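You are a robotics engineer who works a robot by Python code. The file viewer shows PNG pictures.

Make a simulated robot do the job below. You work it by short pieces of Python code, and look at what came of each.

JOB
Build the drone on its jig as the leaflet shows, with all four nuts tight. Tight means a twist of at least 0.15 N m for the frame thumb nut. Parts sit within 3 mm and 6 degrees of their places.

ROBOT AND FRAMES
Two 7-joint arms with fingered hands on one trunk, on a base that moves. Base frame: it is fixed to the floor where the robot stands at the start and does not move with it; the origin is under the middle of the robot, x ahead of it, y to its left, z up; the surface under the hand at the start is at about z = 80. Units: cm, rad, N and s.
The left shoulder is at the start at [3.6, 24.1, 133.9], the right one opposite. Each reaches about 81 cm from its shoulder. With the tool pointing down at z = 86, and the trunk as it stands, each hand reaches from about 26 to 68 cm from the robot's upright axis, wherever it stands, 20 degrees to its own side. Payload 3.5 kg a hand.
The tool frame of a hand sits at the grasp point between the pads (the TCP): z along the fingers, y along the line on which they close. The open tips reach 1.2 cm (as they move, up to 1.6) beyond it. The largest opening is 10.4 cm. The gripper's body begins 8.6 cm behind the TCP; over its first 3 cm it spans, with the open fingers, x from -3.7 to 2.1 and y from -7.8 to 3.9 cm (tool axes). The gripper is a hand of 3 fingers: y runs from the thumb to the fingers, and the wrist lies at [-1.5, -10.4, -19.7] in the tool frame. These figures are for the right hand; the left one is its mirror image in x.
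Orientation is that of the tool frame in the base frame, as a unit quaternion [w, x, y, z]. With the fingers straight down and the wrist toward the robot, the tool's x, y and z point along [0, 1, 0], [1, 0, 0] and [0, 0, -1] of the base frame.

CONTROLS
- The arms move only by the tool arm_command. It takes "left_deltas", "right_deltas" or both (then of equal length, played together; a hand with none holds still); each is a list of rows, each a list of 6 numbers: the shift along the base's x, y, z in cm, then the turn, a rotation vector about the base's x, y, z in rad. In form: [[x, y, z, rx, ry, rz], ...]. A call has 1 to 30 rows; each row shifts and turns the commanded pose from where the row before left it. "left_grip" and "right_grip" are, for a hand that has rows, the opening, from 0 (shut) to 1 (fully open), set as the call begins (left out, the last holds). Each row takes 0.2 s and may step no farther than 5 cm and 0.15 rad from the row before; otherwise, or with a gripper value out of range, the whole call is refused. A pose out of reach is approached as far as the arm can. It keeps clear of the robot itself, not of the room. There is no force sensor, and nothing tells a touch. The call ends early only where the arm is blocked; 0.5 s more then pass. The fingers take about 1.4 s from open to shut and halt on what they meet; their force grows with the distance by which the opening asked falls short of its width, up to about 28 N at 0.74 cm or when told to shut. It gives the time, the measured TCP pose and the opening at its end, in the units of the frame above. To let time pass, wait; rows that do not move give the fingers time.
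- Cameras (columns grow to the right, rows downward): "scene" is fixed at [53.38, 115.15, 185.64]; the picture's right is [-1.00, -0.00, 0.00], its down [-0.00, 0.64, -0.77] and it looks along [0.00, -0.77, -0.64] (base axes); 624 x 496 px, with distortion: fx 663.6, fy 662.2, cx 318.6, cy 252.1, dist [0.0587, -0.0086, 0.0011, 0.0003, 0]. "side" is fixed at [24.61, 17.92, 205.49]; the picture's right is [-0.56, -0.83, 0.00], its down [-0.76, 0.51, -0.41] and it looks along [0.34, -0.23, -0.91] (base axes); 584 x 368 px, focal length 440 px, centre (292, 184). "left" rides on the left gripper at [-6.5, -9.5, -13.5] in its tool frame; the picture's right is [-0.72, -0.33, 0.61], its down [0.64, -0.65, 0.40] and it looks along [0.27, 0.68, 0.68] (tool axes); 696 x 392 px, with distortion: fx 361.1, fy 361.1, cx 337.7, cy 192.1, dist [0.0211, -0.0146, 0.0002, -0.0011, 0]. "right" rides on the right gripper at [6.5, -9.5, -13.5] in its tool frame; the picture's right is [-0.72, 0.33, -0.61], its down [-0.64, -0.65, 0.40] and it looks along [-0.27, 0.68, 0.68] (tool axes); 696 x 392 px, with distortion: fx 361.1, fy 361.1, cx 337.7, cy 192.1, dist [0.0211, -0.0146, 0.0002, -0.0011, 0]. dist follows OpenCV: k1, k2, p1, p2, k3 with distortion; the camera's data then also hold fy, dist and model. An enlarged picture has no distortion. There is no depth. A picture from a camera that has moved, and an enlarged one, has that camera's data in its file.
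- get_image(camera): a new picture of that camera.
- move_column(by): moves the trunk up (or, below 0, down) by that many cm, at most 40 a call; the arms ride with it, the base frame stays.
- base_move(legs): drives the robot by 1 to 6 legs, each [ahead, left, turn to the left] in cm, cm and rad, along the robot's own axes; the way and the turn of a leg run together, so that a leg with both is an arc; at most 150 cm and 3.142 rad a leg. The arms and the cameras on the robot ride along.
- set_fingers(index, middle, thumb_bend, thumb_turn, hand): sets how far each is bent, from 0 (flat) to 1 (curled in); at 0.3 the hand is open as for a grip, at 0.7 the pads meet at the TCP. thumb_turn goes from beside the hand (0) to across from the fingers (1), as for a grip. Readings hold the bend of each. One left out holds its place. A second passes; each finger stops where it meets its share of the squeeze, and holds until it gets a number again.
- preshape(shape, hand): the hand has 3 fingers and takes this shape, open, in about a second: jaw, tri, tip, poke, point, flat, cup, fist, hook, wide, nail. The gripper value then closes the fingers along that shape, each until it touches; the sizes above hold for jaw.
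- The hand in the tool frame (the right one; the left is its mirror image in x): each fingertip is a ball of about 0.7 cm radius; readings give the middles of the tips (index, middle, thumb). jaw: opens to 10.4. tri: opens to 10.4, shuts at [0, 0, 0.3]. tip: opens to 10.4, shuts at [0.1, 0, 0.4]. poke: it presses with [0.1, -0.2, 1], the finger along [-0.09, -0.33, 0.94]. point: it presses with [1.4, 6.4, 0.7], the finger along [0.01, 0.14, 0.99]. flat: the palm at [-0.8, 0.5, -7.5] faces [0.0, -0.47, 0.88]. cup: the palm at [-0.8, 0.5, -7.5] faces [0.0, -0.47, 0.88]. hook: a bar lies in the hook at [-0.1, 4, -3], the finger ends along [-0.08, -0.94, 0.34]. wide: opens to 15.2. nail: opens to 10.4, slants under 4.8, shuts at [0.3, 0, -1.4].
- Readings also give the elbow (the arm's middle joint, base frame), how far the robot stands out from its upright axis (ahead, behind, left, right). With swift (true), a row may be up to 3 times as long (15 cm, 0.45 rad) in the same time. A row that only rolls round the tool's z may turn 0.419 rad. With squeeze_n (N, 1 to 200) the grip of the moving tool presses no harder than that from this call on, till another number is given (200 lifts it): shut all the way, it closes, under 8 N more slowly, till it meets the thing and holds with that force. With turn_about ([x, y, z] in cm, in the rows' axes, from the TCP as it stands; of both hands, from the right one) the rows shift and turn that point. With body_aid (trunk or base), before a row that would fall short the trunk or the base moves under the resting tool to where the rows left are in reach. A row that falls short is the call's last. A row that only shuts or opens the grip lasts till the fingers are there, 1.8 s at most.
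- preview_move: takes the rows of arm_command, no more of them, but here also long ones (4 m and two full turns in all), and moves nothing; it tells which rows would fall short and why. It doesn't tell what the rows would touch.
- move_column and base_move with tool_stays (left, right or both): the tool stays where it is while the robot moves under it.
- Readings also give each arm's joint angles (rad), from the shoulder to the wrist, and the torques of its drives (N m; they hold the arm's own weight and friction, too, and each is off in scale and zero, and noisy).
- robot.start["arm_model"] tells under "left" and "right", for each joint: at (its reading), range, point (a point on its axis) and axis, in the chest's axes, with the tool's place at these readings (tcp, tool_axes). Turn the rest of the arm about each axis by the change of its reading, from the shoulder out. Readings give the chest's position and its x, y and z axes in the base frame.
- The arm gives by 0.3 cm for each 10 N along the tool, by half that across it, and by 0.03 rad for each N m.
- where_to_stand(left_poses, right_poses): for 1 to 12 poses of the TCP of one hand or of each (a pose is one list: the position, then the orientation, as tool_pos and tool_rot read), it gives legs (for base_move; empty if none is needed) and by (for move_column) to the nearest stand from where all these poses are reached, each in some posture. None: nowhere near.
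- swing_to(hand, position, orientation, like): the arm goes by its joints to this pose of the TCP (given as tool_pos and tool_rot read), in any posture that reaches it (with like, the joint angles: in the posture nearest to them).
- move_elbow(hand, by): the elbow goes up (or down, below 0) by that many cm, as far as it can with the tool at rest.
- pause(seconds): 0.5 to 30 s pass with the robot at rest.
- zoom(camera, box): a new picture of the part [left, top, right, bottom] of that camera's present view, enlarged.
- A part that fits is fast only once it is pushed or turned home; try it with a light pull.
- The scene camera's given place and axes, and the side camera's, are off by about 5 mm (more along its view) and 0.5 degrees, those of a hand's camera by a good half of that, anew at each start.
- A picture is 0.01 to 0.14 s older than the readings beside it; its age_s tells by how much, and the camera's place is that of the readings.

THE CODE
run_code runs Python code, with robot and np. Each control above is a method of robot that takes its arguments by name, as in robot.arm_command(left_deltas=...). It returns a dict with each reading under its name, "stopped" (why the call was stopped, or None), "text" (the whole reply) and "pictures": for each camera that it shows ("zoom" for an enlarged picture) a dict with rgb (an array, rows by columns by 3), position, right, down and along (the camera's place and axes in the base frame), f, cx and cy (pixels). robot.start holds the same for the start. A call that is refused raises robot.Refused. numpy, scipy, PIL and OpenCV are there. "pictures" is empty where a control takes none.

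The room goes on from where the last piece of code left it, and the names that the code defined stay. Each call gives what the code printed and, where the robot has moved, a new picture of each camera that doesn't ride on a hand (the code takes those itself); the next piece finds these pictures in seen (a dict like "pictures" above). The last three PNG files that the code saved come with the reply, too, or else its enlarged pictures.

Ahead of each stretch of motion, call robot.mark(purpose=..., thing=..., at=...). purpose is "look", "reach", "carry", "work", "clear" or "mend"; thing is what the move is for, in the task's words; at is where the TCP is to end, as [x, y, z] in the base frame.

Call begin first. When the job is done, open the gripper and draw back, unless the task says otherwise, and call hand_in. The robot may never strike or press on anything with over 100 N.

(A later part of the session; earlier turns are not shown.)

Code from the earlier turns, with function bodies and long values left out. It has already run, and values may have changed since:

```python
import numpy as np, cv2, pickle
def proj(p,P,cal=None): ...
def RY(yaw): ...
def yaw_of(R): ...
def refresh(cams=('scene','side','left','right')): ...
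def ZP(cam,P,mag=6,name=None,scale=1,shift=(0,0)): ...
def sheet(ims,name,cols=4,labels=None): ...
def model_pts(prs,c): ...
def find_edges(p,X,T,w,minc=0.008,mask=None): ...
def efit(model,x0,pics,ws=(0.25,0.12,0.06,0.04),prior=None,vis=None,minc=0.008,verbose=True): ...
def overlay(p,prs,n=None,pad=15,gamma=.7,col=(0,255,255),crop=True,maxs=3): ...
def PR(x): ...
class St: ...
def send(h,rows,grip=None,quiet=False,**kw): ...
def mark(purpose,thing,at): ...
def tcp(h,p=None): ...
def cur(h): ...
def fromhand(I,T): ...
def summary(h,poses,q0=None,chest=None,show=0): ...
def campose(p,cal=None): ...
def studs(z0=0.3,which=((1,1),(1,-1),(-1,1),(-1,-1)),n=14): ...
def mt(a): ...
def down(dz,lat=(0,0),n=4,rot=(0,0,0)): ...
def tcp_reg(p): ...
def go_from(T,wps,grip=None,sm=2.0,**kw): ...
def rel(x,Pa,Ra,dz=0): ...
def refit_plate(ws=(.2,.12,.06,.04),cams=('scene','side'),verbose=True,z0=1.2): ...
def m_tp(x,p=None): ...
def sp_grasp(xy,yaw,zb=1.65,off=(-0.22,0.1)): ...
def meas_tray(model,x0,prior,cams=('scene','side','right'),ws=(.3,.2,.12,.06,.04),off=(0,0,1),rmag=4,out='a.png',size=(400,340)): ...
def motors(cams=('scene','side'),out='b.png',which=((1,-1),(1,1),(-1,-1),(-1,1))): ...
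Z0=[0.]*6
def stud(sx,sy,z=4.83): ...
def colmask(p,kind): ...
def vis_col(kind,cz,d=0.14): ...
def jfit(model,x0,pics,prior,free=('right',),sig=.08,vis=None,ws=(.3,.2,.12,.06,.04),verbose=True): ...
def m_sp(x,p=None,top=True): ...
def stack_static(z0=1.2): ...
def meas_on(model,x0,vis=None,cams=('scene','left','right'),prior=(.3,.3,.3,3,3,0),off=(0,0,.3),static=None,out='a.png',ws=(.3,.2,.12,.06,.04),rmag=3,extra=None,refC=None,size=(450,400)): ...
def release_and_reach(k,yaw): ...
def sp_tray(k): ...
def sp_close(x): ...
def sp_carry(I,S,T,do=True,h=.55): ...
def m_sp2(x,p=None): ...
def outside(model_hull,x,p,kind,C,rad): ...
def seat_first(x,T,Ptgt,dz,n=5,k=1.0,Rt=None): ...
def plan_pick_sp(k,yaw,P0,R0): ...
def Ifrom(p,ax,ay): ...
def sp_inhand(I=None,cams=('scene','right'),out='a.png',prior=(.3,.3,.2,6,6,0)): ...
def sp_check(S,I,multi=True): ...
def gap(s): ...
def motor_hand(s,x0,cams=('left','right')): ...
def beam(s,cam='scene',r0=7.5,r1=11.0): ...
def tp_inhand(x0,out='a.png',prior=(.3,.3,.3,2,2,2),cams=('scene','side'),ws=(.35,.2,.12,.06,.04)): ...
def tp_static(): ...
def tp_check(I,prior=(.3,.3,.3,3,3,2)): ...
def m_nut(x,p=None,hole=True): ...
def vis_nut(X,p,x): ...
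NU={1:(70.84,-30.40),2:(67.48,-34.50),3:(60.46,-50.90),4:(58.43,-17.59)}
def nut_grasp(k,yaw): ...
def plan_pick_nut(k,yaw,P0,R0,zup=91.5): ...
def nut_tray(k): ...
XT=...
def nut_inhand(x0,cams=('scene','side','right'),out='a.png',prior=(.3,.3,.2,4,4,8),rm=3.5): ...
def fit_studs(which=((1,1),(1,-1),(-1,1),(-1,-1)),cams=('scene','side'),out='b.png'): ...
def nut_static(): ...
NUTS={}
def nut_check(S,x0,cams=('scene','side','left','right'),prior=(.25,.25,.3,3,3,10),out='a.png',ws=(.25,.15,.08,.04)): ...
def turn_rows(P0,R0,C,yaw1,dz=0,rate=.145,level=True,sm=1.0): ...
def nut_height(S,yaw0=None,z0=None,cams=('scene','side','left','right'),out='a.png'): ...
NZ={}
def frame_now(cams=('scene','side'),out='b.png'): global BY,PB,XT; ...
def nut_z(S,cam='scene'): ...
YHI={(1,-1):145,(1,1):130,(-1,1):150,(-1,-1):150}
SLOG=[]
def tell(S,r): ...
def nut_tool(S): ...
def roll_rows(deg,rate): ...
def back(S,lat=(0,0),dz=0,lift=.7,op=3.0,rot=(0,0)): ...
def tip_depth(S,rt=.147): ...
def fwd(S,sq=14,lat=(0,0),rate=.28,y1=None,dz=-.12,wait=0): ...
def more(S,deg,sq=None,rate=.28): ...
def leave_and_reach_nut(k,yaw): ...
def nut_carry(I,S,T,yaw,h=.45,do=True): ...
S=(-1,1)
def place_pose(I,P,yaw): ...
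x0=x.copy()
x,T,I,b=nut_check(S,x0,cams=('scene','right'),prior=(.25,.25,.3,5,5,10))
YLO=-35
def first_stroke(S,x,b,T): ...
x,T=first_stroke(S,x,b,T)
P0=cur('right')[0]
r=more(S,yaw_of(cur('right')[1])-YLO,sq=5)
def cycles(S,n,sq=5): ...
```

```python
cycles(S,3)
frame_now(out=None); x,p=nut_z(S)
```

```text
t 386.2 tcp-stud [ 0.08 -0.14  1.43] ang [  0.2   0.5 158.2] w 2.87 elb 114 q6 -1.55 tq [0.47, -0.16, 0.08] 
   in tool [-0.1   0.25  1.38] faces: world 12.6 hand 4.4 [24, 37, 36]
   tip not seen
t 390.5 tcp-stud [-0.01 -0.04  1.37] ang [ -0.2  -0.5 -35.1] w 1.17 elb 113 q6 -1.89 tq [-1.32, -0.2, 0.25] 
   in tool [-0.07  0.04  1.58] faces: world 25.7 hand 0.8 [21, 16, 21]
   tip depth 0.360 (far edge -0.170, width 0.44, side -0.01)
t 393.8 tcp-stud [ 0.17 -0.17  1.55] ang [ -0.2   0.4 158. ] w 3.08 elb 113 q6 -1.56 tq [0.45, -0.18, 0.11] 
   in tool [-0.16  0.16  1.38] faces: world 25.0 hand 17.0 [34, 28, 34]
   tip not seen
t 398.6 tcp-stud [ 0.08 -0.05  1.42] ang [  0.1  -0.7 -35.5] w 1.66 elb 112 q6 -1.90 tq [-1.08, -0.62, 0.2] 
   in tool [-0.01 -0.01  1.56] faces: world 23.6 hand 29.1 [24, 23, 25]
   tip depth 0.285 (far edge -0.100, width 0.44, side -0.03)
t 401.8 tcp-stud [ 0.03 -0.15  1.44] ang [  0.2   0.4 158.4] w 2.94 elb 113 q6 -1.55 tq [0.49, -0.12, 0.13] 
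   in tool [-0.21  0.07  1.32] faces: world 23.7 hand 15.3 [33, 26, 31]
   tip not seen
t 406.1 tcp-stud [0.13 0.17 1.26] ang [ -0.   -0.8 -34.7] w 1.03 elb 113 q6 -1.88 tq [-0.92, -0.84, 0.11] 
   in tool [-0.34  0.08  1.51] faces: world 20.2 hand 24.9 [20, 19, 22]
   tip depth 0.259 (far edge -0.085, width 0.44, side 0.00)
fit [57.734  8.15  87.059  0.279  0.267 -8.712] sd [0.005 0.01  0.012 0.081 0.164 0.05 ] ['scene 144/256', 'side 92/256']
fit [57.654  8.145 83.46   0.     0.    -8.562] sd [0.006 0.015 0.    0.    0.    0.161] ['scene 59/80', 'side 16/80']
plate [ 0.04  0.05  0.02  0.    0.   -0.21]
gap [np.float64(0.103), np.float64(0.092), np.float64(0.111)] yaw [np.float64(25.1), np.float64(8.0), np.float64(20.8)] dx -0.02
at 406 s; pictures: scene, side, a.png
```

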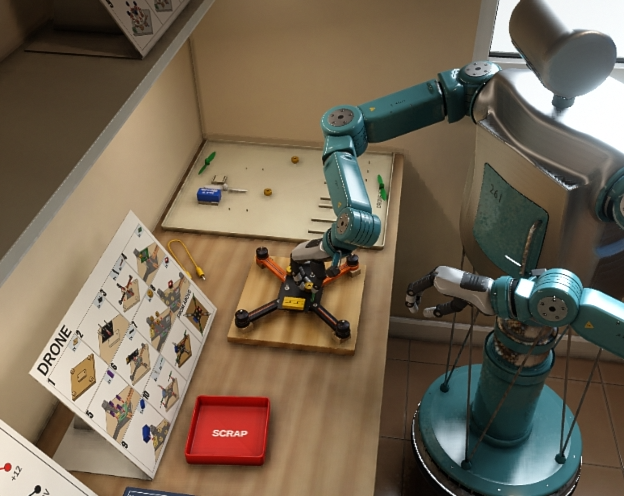

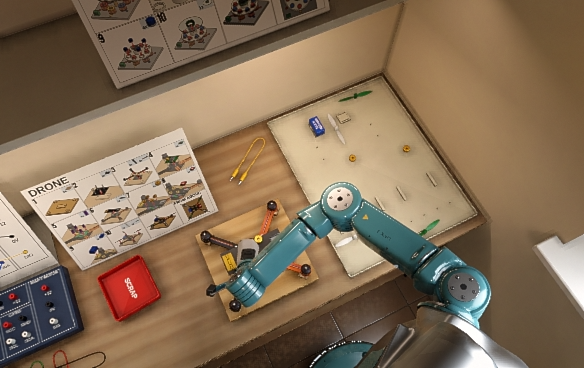

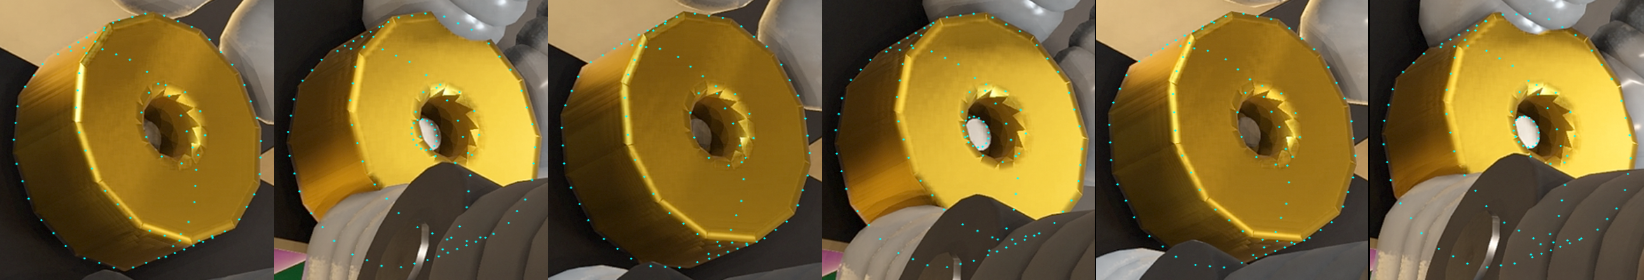

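```python
r=back(S,lat=(-.08,-.02),dz=.0); tell(S,r); d,t,im1=tip_depth(S)
r=fwd(S,sq=5,wait=1); tell(S,r); d,t,im2=tip_depth(S)
sheet([im1,im2],'a.png',2)
```

```text
t 409.4 tcp-stud [-0.01 -0.17  1.37] ang [  0.    0.5 157.5] w 2.98 elb 114 q6 -1.54 tq [0.53, -0.14, 0.08] 
   in tool [-0.16  0.03  1.27] faces: world 22.0 hand 14.5 [35, 30, 35]
   tip not seen
t 413.5 tcp-stud [0.08 0.13 1.31] ang [  0.1  -0.6 -35.3] w 0.76 elb 112 q6 -1.91 tq [0.02, -0.5, -0.01] 
   in tool [0.02 0.2  1.3 ] faces: world 26.7 hand 2.0 [7, 7, 7]
   tip depth 0.269 (far edge -0.095, width 0.24, side -0.23)
at 414 s; pictures: scene, side, a.png
```

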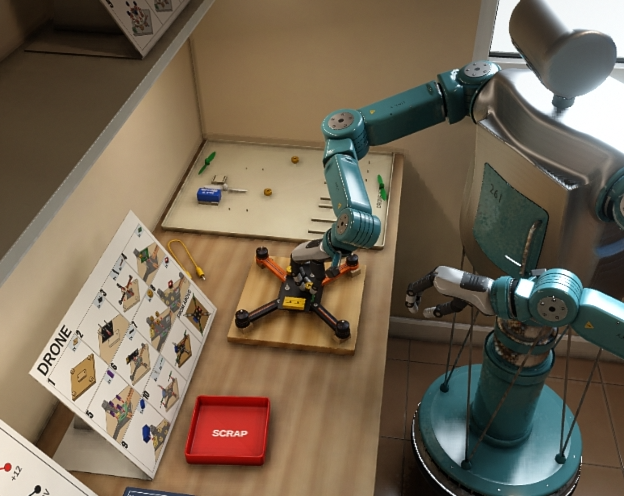

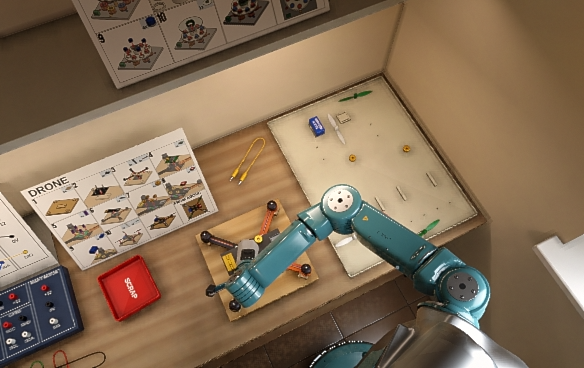

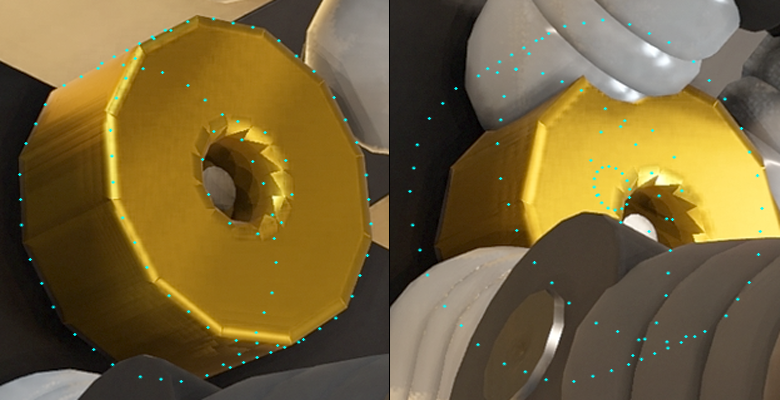

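```python
print(St.r['right_fingertips'],St.r['right_bend'],St.r['right_joint torques'])
refresh(); C=np.r_[stud(*S)[:2],88.0]
sheet([ZP('right',C,2)['rgb'],ZP('left',C,6)['rgb'],ZP('scene',C,6)['rgb']],'a.png',3)
frame_now(out=None)
```

```text
[[0.61, 0.87, 0.39], [-1.1, 1.01, 0.42], [0.2, -1.23, 0.24]] [0.69, 0.68, 0.67, 1.0] [10.98, 0.18, 3.56, 0.58, 0.02, -0.5, -0.01]
fit [57.678  8.15  87.079  0.49   0.165 -8.35 ] sd [0.005 0.01  0.013 0.093 0.202 0.054] ['scene 139/256', 'side 87/256']
fit [57.614  8.093 83.46   0.     0.    -8.113] sd [0.007 0.013 0.    0.    0.    0.173] ['scene 43/80', 'side 24/80']
plate [ 0.   -0.    0.02  0.    0.    0.24]
at 414 s; pictures: none, as the robot has not moved
```

View /workdir/runs/start0/a.png

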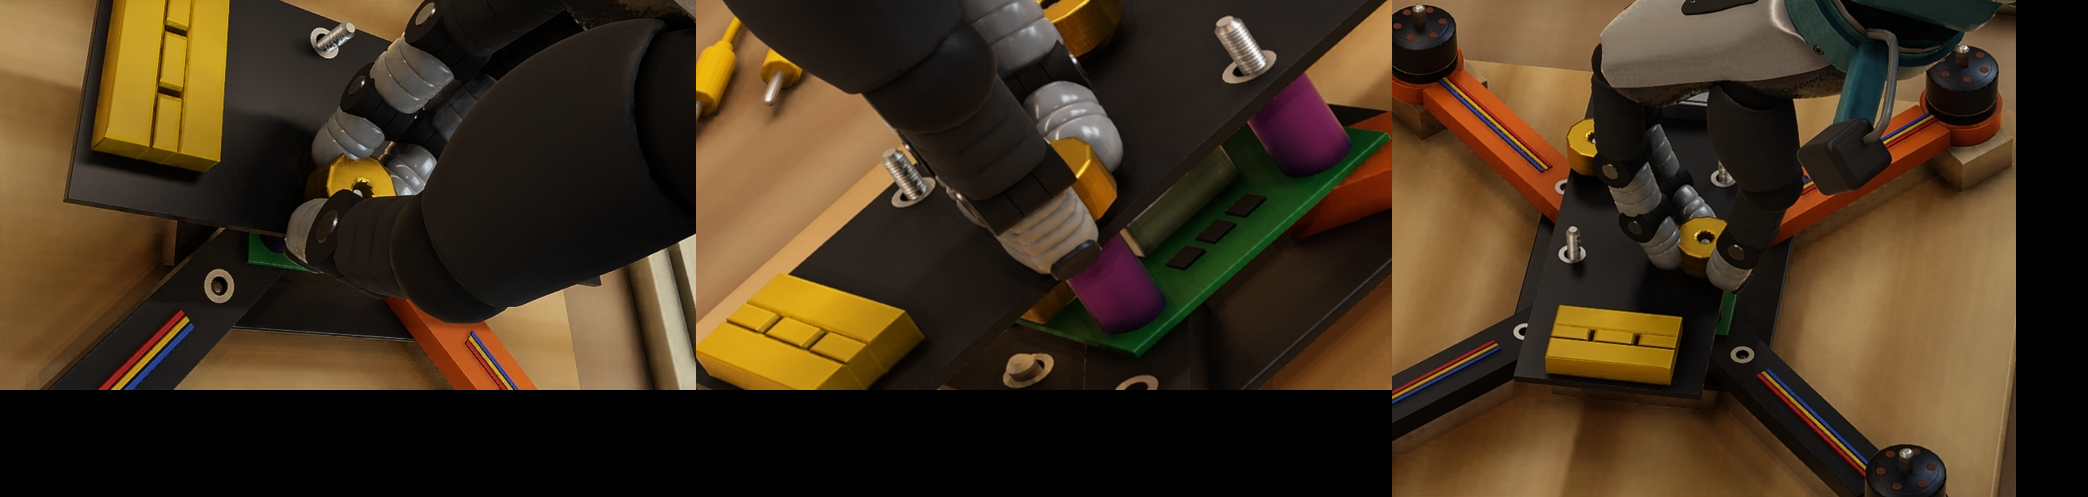

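```python
Pg,Rg=leave_and_reach_nut(2,33)
x,T,t=nut_tray(2)
frame_now()
for s in NUTS: nut_z(s); nut_z(s,'side')
MOT=motors(out='c.png')
```

```text
minElbZ 112 roomElb 12.9 roomWr 15.3 chest 23.4 jm [1.5 0.7 0.7 0.4 0.5 0.1 0.7] err 0.000 maxstep 0.45 end [ 1.33  1.46 -1.84  1.24  2.4  -0.43 -0.94] [ 36. -42. 117.]
r t=418.9 [ 67.48 -34.46  81.67] tilt/yaw [-0.31 -0.09 33.28] w 3.28 q [ 1.27  1.46 -1.78  1.23  2.38 -0.44 -0.93] elb [ 36. -42. 116.] clr 15 
scene [ 67.48 -34.49  80.3    0.     0.     8.64] in tool [-0.    0.13  0.22]
right [ 67.37 -34.44  80.3    0.     0.     8.21] in tool [0.1  0.06 0.22]
fit [57.657  8.118 87.069  0.163  0.169 -8.554] sd [0.004 0.007 0.009 0.058 0.137 0.042] ['scene 166/256', 'side 157/256']
fit [57.592  8.079 83.46   0.     0.    -8.339] sd [0.005 0.008 0.    0.    0.    0.115] ['scene 63/80', 'side 54/80']
plate [-0.02 -0.01  0.02  0.    0.    0.02]
gap [np.float64(0.009), np.float64(0.012), np.float64(0.01)] yaw [np.float64(27.6), np.float64(29.1), np.float64(28.2)] dx 0.02
gap [np.float64(-0.032), np.float64(-0.042), np.float64(-0.029)] yaw [np.float64(27.6), np.float64(11.5), np.float64(10.0)] dx -0.00
gap [np.float64(0.044), np.float64(0.042), np.float64(0.044)] yaw [np.float64(25.1), np.float64(25.5), np.float64(18.9)] dx -0.01
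gap [np.float64(-0.023), np.float64(-0.0), np.float64(0.029)] yaw [np.float64(27.6), np.float64(24.6), np.float64(19.0)] dx 0.00
(1, -1) [66.81 -3.71 84.35] vs jig: ccw 0.33 radial -0.04 | vs plate: ccw 0.35 radial -0.04
(1, 1) [69.68 17.   84.35] vs jig: ccw -0.05 radial 0.00 | vs plate: ccw -0.06 radial 0.03
(-1, -1) [45.61 -0.93 84.44] vs jig: ccw 0.08 radial 0.02 | vs plate: ccw 0.08 radial -0.01
(-1, 1) [48.63 20.13 84.34] vs jig: ccw 0.03 radial 0.02 | vs plate: ccw -0.00 radial 0.02
at 419 s; pictures: scene, side, a.png, b.png, c.png
```

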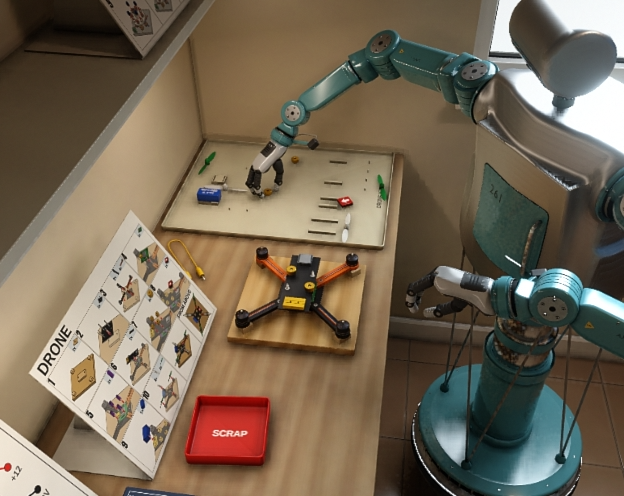

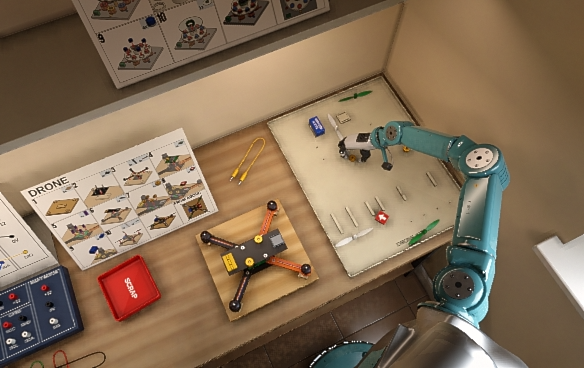

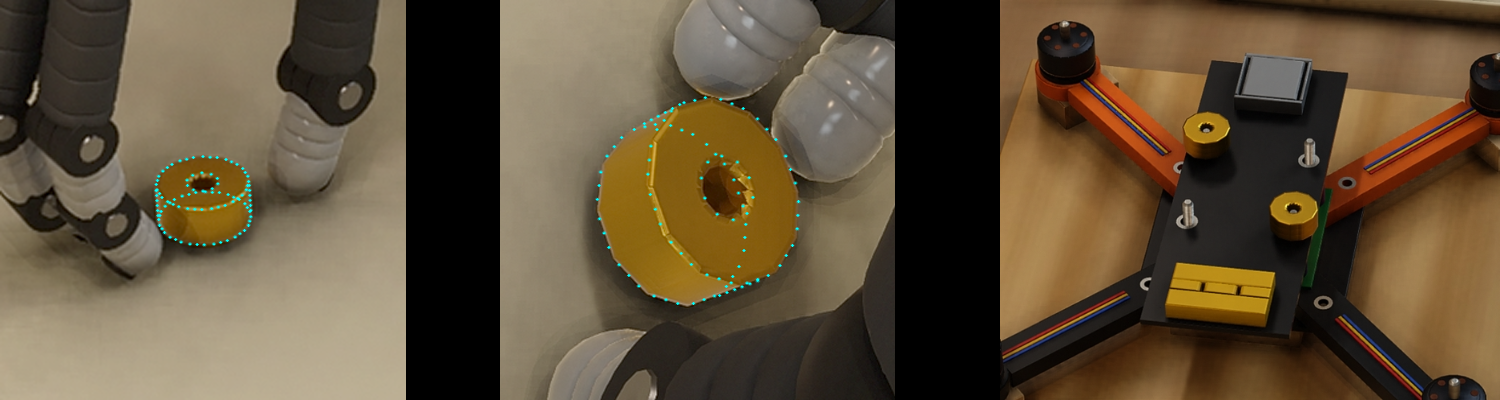

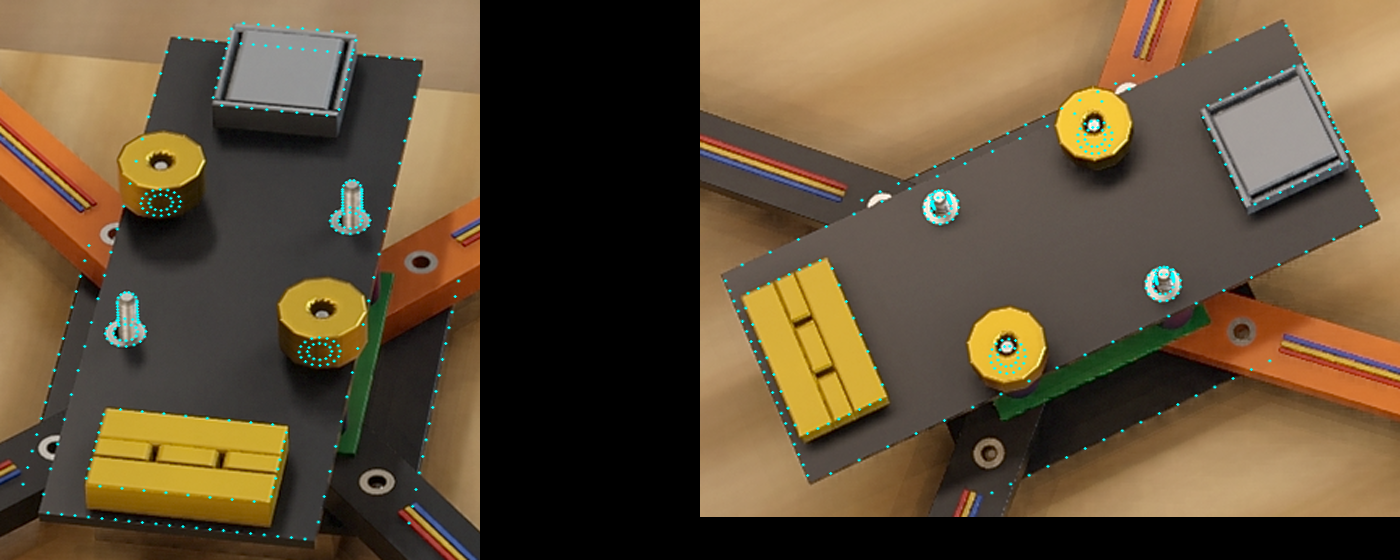

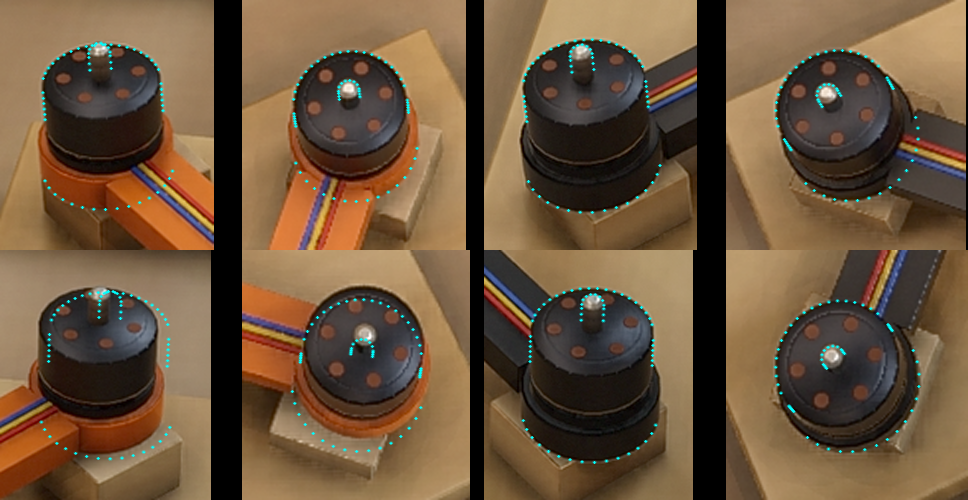

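```python
r=send('right',[Z0]*3,grip=0,squeeze_n=8); print(r['right_fingertips'])
I,x,T=nut_inhand(np.r_[NU[2],80.3,0,0,8.5],prior=(.3,.3,.05,2,2,8))
S=(-1,-1); YHI[S]=195; s=nut_carry(I,S,T,YHI[S],do=False); print(s[::3,:10].round(1))
P0=stud(*S,5.2); s2=summary('right',[(P0,RY(y)) for y in np.linspace(YHI[S],YLO,40)],q0=s[-1,:7],show=4)
```

```text
r t=420.0 [ 67.49 -34.58  81.68] tilt/yaw [-0.47 -0.14 33.28] w 0.78 q [ 1.28  1.46 -1.78  1.23  2.38 -0.44 -0.93] elb [ 36. -42. 116.] clr 15 
[[0.68, 1.21, 0.49], [-1.13, 0.87, 0.48], [0.07, -2.02, 0.41]]
fit [ 67.359 -34.533  80.346  -0.997   2.942  10.803  -0.038   0.066   0.007] sd [0.033 0.05  0.041 1.589 1.394 4.47  0.093 0.04  0.109] ['scene 12/94', 'side 16/94', 'right 15/94']
in hand [0.21 0.03 1.32] axis [-0.019  0.052 -0.998]
minElbZ 115 roomElb 13.8 roomWr 15.9 chest 25.3 jm [1.4 0.7 0.8 0.9 0.5 0.2 0.7] err 0.000 maxstep 0.14 end [ 1.57  0.34 -1.68  0.94  2.01 -1.83 -2.34] [ 48. -12. 115.]
24 0.14090932426473105
[[  1.3   1.5  -1.8   1.2   2.4  -0.5  -0.9  35.9 -42.3 117. ]
 [  1.4   1.6  -1.7   1.4   2.2  -0.7  -0.9  34.4 -43.4 118.6]
 [  1.5   1.5  -1.6   1.4   2.2  -1.   -1.2  36.4 -42.1 118.5]
 [  1.5   1.3  -1.6   1.4   2.2  -1.1  -1.4  39.8 -39.2 117.8]
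 [  1.5   1.1  -1.6   1.4   2.2  -1.3  -1.6  43.6 -34.7 117.1]
 [  1.6   0.9  -1.6   1.3   2.2  -1.5  -1.8  46.9 -28.5 116.6]
 [  1.6   0.6  -1.6   1.2   2.1  -1.7  -2.   48.9 -20.8 116.4]
 [  1.6   0.4  -1.7   1.    2.   -1.8  -2.3  48.7 -13.2 115.8]]
minElbZ 111 roomElb 24.9 roomWr 22.4 chest 21.7 jm [1.3 0.7 0.7 0.4 0.7 0.  0.6] err 0.000 maxstep 0.24 end [ 1.38  0.5  -1.55  1.81  0.79 -1.96  2.29] [ 48. -17. 111.]
[[ 54.9   6.1  88.7   1.5   0.3  -1.7   0.9   2.   -1.8  -2.4  48.3 -11.7 114.7   0. ]
 [ 54.9   6.1  88.7   1.5   0.5  -1.6   1.    2.1  -1.6  -2.   48.7 -15.7 114.4   0. ]
 [ 54.9   6.1  88.7   1.5   0.6  -1.6   1.2   2.1  -1.4  -1.7  48.6 -20.5 114.3   0. ]
 [ 54.9   6.1  88.7   1.5   0.8  -1.6   1.5   2.1  -1.1  -1.3  47.8 -25.  114.8   0. ]
 [ 54.9   6.1  88.7   1.5   0.9  -1.7   1.7   1.9  -0.8  -0.7  46.9 -28.4 116.    0. ]
 [ 54.9   6.1  88.7   1.6   0.9  -1.9   1.9   1.4  -0.6   0.1  46.5 -29.8 117.5   0. ]
 [ 54.9   6.1  88.7   1.6   0.9  -1.8   2.    0.9  -0.8   0.9  46.3 -29.8 116.4   0. ]
 [ 54.9   6.1  88.7   1.5   0.9  -1.7   2.1   0.6  -1.2   1.4  47.  -27.7 114.8   0. ]
 [ 54.9   6.1  88.7   1.5   0.7  -1.7   2.1   0.6  -1.5   1.7  47.9 -23.9 113.5   0. ]
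 [ 54.9   6.1  88.7   1.4   0.6  -1.6   1.9   0.7  -1.8   2.1  48.2 -19.8 112.1   0. ]]
at 420 s; pictures: scene, side, a.png
```

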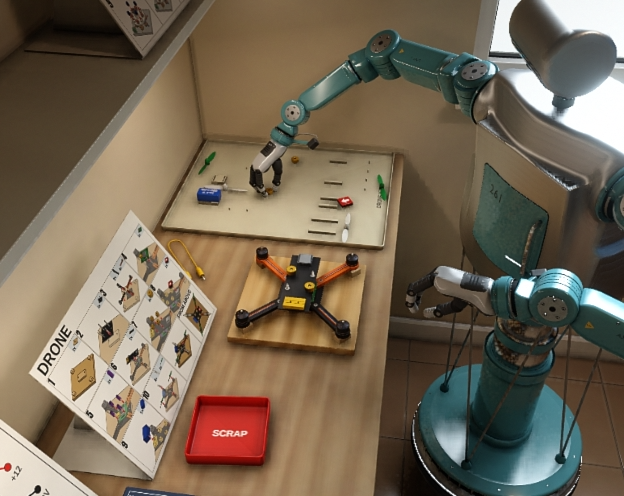

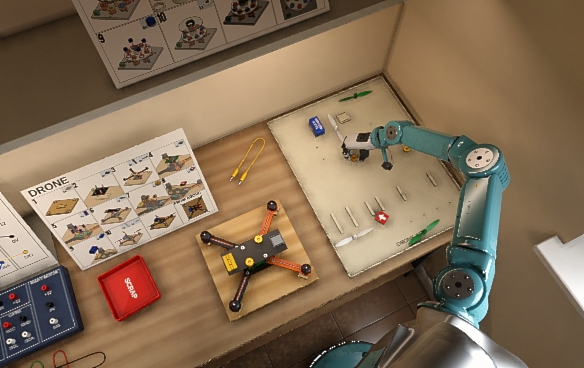

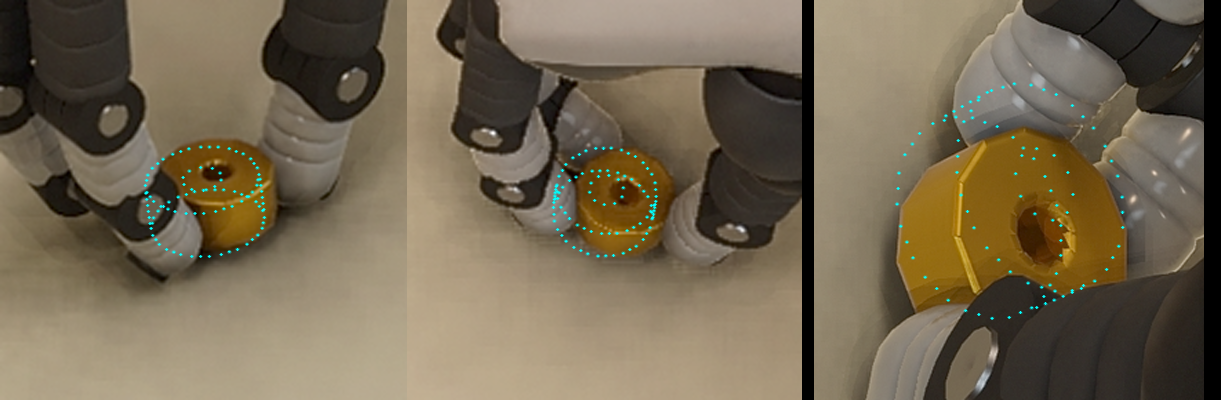

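```python
I,x,T=nut_inhand(np.r_[T[0]+T[1]@[-.1,-.45,1.3],0,0,12.],prior=(.3,.3,.05,2,2,8),out='b.png'); print(St.r['right_fingertips'])
assert np.abs(I[0]-[-.1,-.45,1.3]).max()<.25
YHI[S]=192
nut_carry(I,S,T,YHI[S]); print(St.r['right_fingertips'])
x,T,I,b=nut_check(S,fromhand(I,tcp('right'))*[1,1,1,.3,.3,1])
```

```text
fit [ 67.182 -34.865  80.298   0.437   0.86   11.027  -0.051  -0.002   0.053] sd [0.018 0.026 0.021 0.856 0.943 2.058 0.066 0.021 0.078] ['scene 38/94', 'side 34/94', 'right 33/94']
in hand [-0.02 -0.35  1.32] axis [-0.02   0.008 -1.   ]
[[0.68, 1.21, 0.49], [-1.13, 0.87, 0.48], [0.07, -2.02, 0.41]]
minElbZ 115 roomElb 13.8 roomWr 15.9 chest 25.8 jm [1.4 0.8 0.8 1.  0.5 0.2 0.7] err 0.000 maxstep 0.14 end [ 1.56  0.37 -1.67  0.99  2.03 -1.8  -2.28] [ 49. -13. 115.]
24 0.1385293665381166
r t=425.3 [54.6   6.12 89.64] tilt/yaw [  -0.16   -0.02 -168.3 ] w 1.02 q [ 1.54  0.37 -1.65  0.98  2.   -1.81 -2.27] elb [ 49. -13. 115.] clr 29 
[[0.72, 1.21, 0.39], [-1.02, 0.87, 0.42], [0.08, -1.75, 0.28]]
fit [ 54.791   5.948  88.372   0.954  -1.597 170.824] sd [0.013 0.012 0.006 0.658 0.737 2.426] ['scene 30/94', 'side 0/94', 'left 26/94', 'right 33/94']
off [-0.078 -0.105  0.082] gap to plate 1.30 tilt,yaw [  1.   -1.6 170.8] inhand [-0.04 -0.21  1.27] [ 0.014  0.031 -0.999]
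at 425 s; pictures: scene, side, b.png, a.png
```

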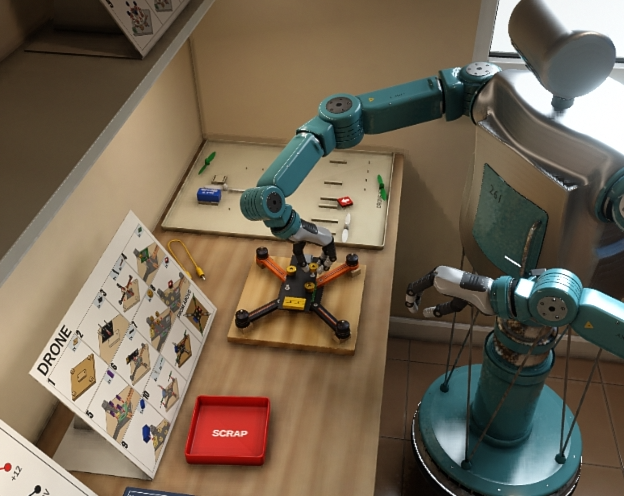

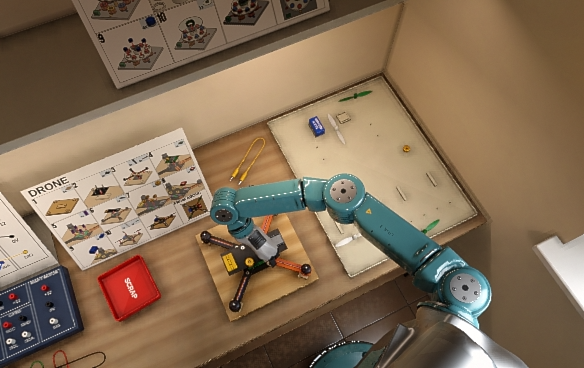

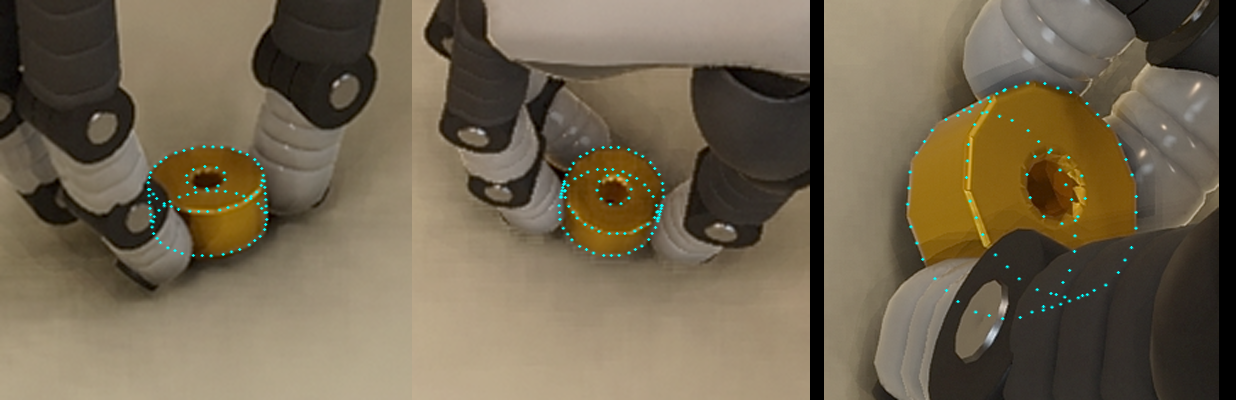

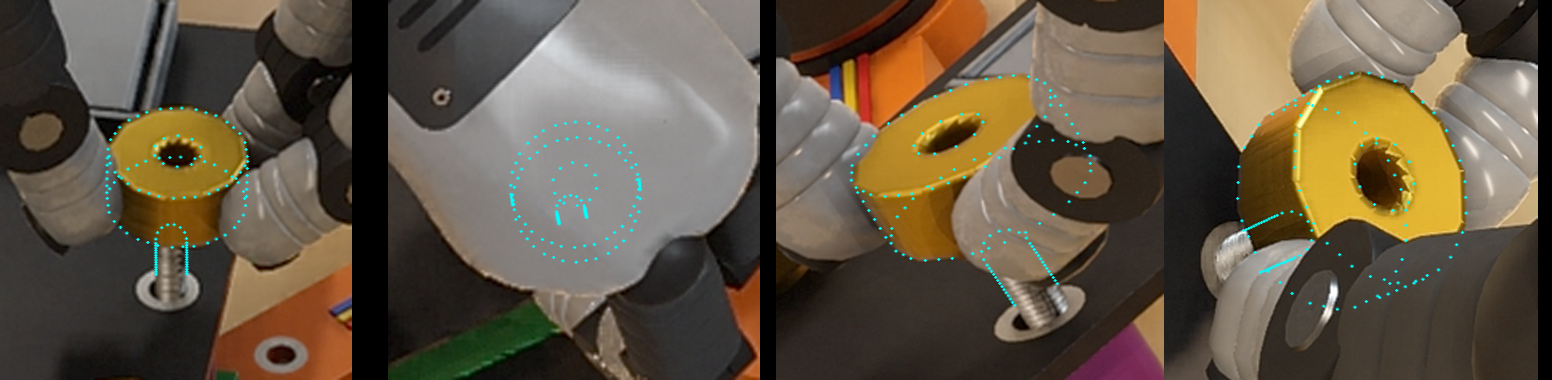

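```python
def yw():
    y=yaw_of(cur('right')[1]); return y+360 if y<-100 else y
def back(S,lat=(0,0),dz=0,lift=.7,op=3.0,rot=(0,0),y1=None):
    rows=[[float(lat[0]),float(lat[1]),lift,float(np.radians(rot[0])),float(np.radians(rot[1])),0]]+roll_rows((YHI[S] if y1 is None else y1)-yw(),.35)+[[0,0,float(dz-lift),0,0,0]]
    r=send('right',rows,grip=op/10.4,quiet=True); SLOG.append(('open',S,r)); return r
def fwd(S,sq=14,lat=(0,0),rate=.27,y1=None,dz=-.12,wait=0):
    r=send('right',[[float(lat[0]),float(lat[1]),0,0,0,0],[0,0,float(dz),0,0,0]]+[Z0]*wait+roll_rows((YLO if y1 is None else y1)-yw(),rate),grip=0,squeeze_n=sq,quiet=True); SLOG.append(('shut',S,r)); return r
r=send('right',[[float(-b[0]*.85),float(-b[1]*.85),0,0,0,0],[0,0,-.15,0,0,0],[0,0,-.25,0,0,0],[0,0,-.1,0,0,0]]); print(r['right_joint torques'])
x0=x.copy(); x0[:2]=stud(*S)[:2]; x0[2]=88.29-.3; x0[3:5]=0
x,T,I,b=nut_check(S,x0,cams=('scene','left','right'),prior=(.25,.25,.3,5,5,10))
```

```text
r t=426.5 [54.57  5.96 89.51] tilt/yaw [  -0.16   -0.02 -167.75] w 1.08 q [ 1.56  0.36 -1.69  0.98  2.03 -1.79 -2.29] elb [ 49. -12. 115.] clr 29 
[14.71, -0.11, 4.34, 0.15, 0.42, -0.37, 0.07]
fit [ 54.7     5.825  88.161  -7.722   1.135 182.129] sd [0.022 0.015 0.008 0.919 1.116 3.325] ['scene 15/94', 'left 11/94', 'right 22/94']
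off [-0.168 -0.228 -0.129] gap to plate 1.09 tilt,yaw [ -7.7   1.1 182.1] inhand [ 0.03 -0.12  1.21] [-0.123 -0.046 -0.991]
at 427 s; pictures: scene, side, a.png
```

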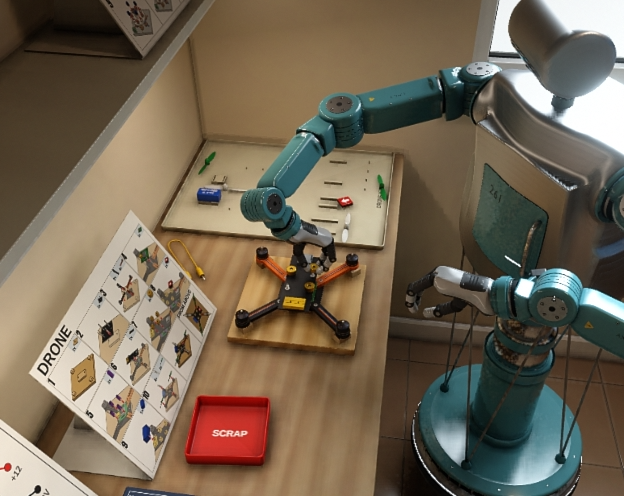

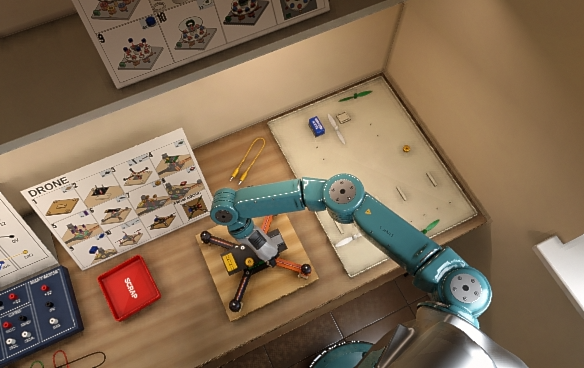

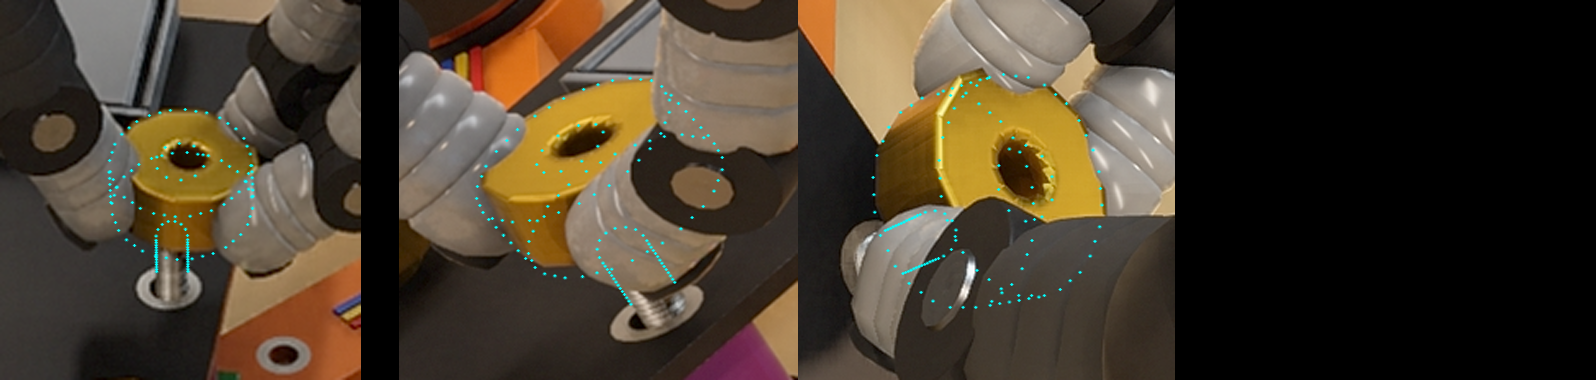

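```python
def nut_multi(S,cands,pics=None,prior=(.25,.25,.25,6,6,10)):
    pics=pics or meas_on.pics; o=[]
    for x0 in cands:
        xx=efit(m_nut,x0,pics,ws=(.25,.15,.08,.04),prior=prior,vis=vis_nut,verbose=False); sc_=0
        for p in pics:
            X,Tn=model_pts(m_nut(xx,p),campose(p)[1]); e,nn,ok,sc=find_edges(p,X,Tn,.05); ok&=vis_nut(X,p,xx); sc_+=np.exp(-((((proj(p,X)-e)*nn).sum(1)/sc)[ok]/.025)**2).sum()
        o.append((sc_,xx)); print(round(sc_),xx.round(2))
    x=max(o,key=lambda c:c[0])[1]; sheet([overlay(p,m_nut(x)+studs(3.85,(S,)),(400,380),pad=45) for p in pics],'a.png',4); return x
x=nut_multi(S,[np.r_[stud(*S)+[dx,dy,-.1],tx,ty,y] for dx,dy in((0,0),(-.15,-.15)) for tx,ty in((10,0),(8,-8),(0,-8)) for y in(5,20)])
P,R=PR(x); print('base',(P-stud(*S)).round(2),'grip centre',(P+R@[0,0,.92]-stud(*S)).round(2)); print(St.r['right_fingertips'])
```

```text
66 [54.76  5.92 88.21  1.58 -5.72  5.38]
71 [54.76  5.93 88.21  1.4  -5.37 22.82]
66 [54.76  5.92 88.2   1.44 -5.77  4.9 ]
72 [54.76  5.93 88.21  1.37 -5.48 20.92]
71 [54.77  5.92 88.21  1.16 -5.61 17.94]
72 [54.76  5.93 88.21  1.48 -5.58 20.72]
67 [54.76  5.92 88.21  1.48 -5.65  5.18]
74 [54.76  5.93 88.21  1.43 -5.89 20.63]
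74 [54.76  5.92 88.21  1.31 -5.66 -7.93]
72 [54.76  5.93 88.21  1.33 -6.02 19.85]
69 [54.77  5.92 88.21  1.48 -5.88 10.04]
73 [54.76  5.93 88.21  1.38 -5.77 21.04]
base [-0.11 -0.13 -0.08] grip centre [-0.2  -0.15  0.83]
[[0.68, 1.03, 0.47], [-1.08, 0.78, 0.22], [0.03, -1.37, 0.25]]
at 427 s; pictures: a.png
```

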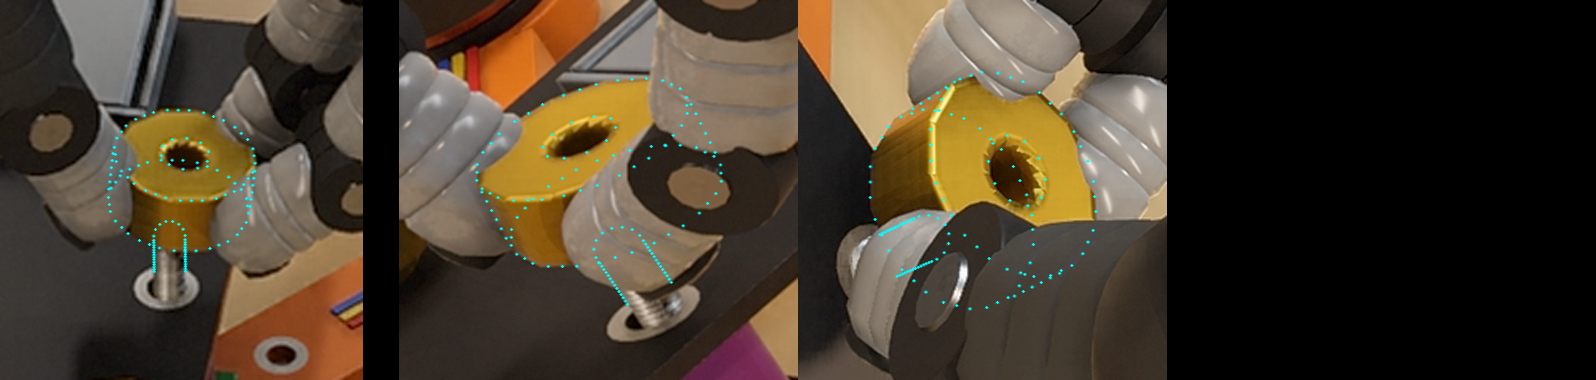

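```python
r=send('right',[[.08,.08,.08,0,0,0],[.07,.07,0,0,0,0]]); print(r['right_joint torques'],r['right_fingertips'])
x0=np.r_[stud(*S)+[0,0,-.25],0,-2,20]
x,T,I,b=nut_check(S,x0,cams=('scene','left','right'),prior=(.25,.25,.3,5,5,10))
```

```text
r t=427.4 [54.62  6.2  89.57] tilt/yaw [   0.02   -0.16 -167.82] w 1.06 q [ 1.56  0.35 -1.68  0.96  2.03 -1.8  -2.3 ] elb [ 49. -12. 116.] clr 30 
[15.24, -0.18, 4.03, -0.02, 0.4, -0.42, 0.05] [[0.68, 1.03, 0.47], [-1.08, 0.78, 0.22], [0.03, -1.37, 0.25]]
fit [54.891  6.131 88.273 -0.543 -4.827 20.301] sd [0.02  0.018 0.011 1.056 0.988 2.921] ['scene 16/94', 'left 19/94', 'right 20/94']
off [ 0.022  0.078 -0.017] gap to plate 1.20 tilt,yaw [-0.5 -4.8 20.3] inhand [-0.05 -0.19  1.19] [-0.023  0.084 -0.996]
at 427 s; pictures: scene, side, a.png
```

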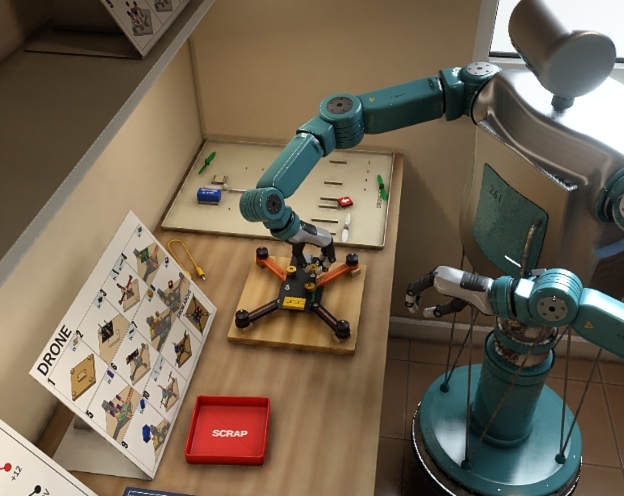

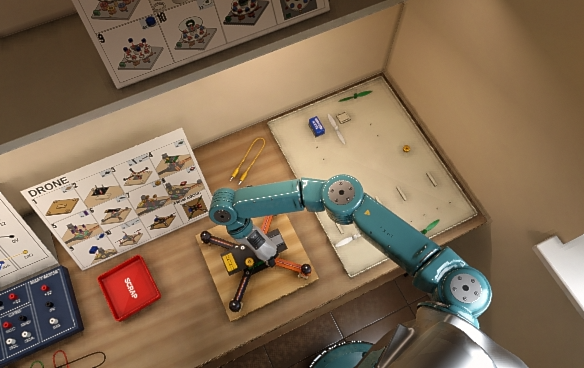

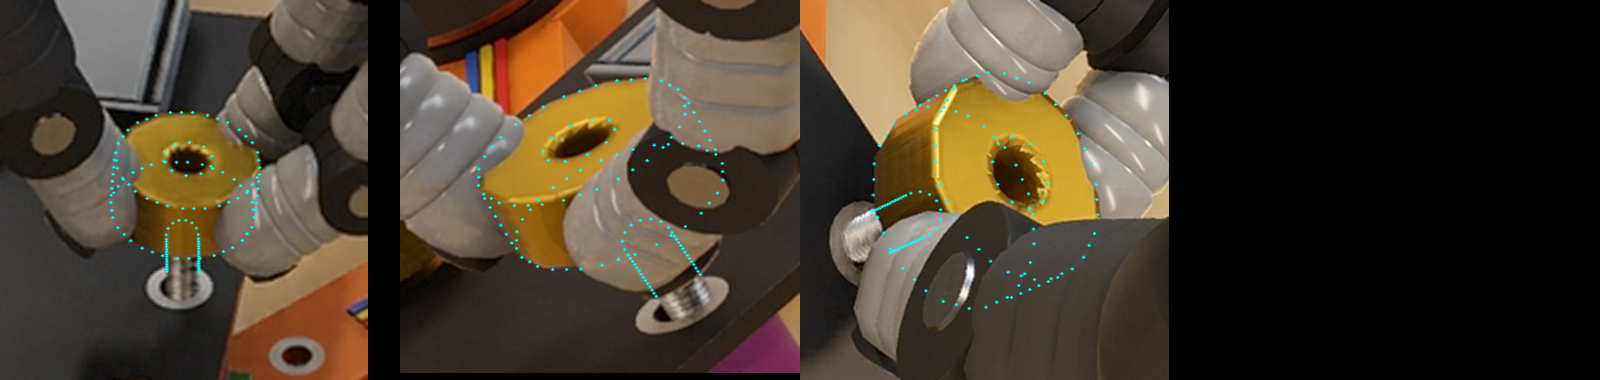

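```python
r=down(.55,(.02,-.05),3); print(r['right_joint torques'],r['right_fingertips'])
x0=np.r_[stud(*S)+[0,0,-.45],0,-3,20]
x,T,I,b=nut_check(S,x0,cams=('scene','left','right'),prior=(.25,.25,.3,5,5,10))
```

```text
r t=428.6 [54.75  6.29 89.01] tilt/yaw [  -0.16   -0.02 -167.82] w 1.04 q [ 1.54  0.35 -1.68  0.95  2.02 -1.79 -2.31] elb [ 48. -12. 115.] clr 29 
[15.13, -0.4, 4.35, 0.07, 0.49, -0.32, 0.04] [[0.68, 1.03, 0.47], [-1.08, 0.78, 0.22], [0.24, -1.44, 0.19]]
fit [54.882  6.084 87.652 -0.405 -3.772 20.112] sd [0.013 0.013 0.006 0.69  0.717 2.64 ] ['scene 20/94', 'left 22/94', 'right 26/94']
off [ 0.013  0.032 -0.638] gap to plate 0.58 tilt,yaw [-0.4 -3.8 20.1] inhand [-0.03 -0.13  1.23] [-0.02   0.063 -0.998]
at 429 s; pictures: scene, side, a.png
```

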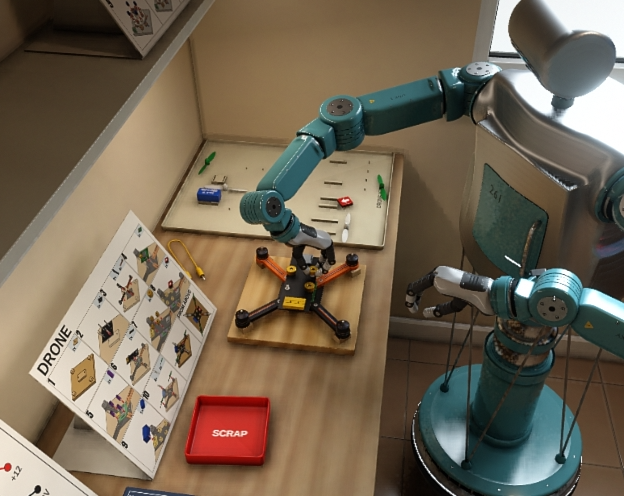

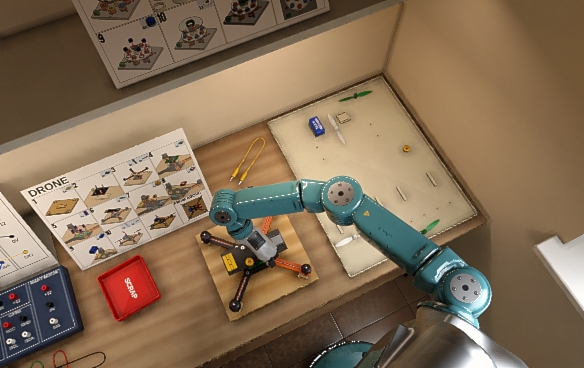

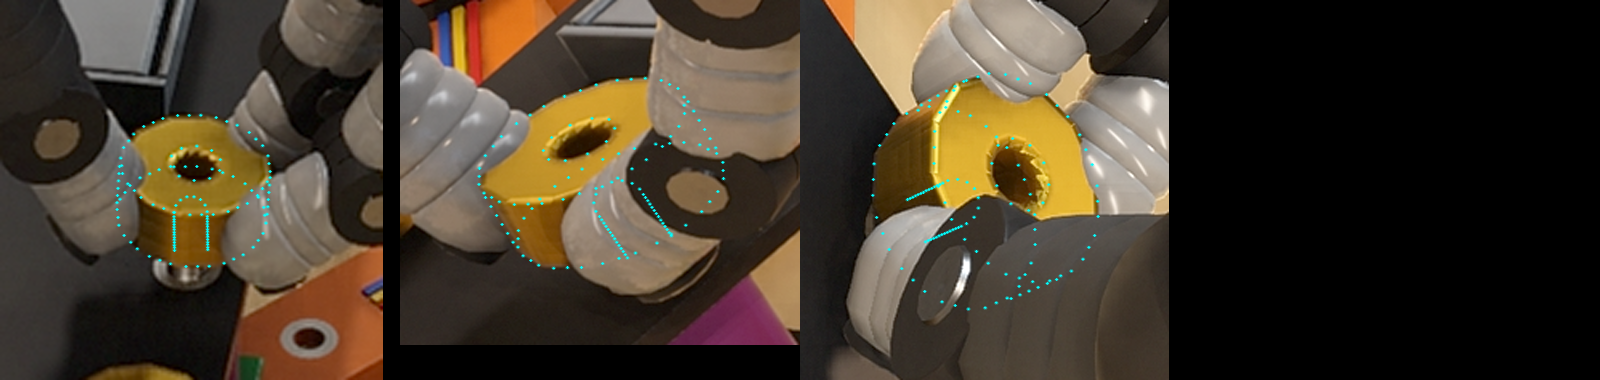

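```python
r=down(.42,(.08,-.02),3); print(r['right_joint torques'])
x,T,I,b=nut_check(S,np.r_[stud(*S)[:2],XT[2]+.3,0,-1,x[5]],cams=('scene','left','right'),prior=(.15,.15,.2,3,3,10))
```

```text
r t=429.4 [54.88  6.27 88.6 ] tilt/yaw [  -0.25    0.05 -167.66] w 1.05 q [ 1.54  0.34 -1.68  0.93  2.01 -1.8  -2.32] elb [ 48. -12. 114.] clr 28 
[14.76, -0.14, 4.05, -0.63, 0.02, -0.12, -0.03]
fit [54.886  6.021 87.367 -1.293 -0.147 18.739] sd [0.014 0.014 0.006 0.824 0.727 2.402] ['scene 14/94', 'left 20/94', 'right 29/94']
off [ 0.017 -0.032 -0.923] gap to plate 0.30 tilt,yaw [-1.3 -0.1 18.7] inhand [-0.01 -0.05  1.19] [-0.02  0.   -1.  ]
at 429 s; pictures: scene, side, a.png
```

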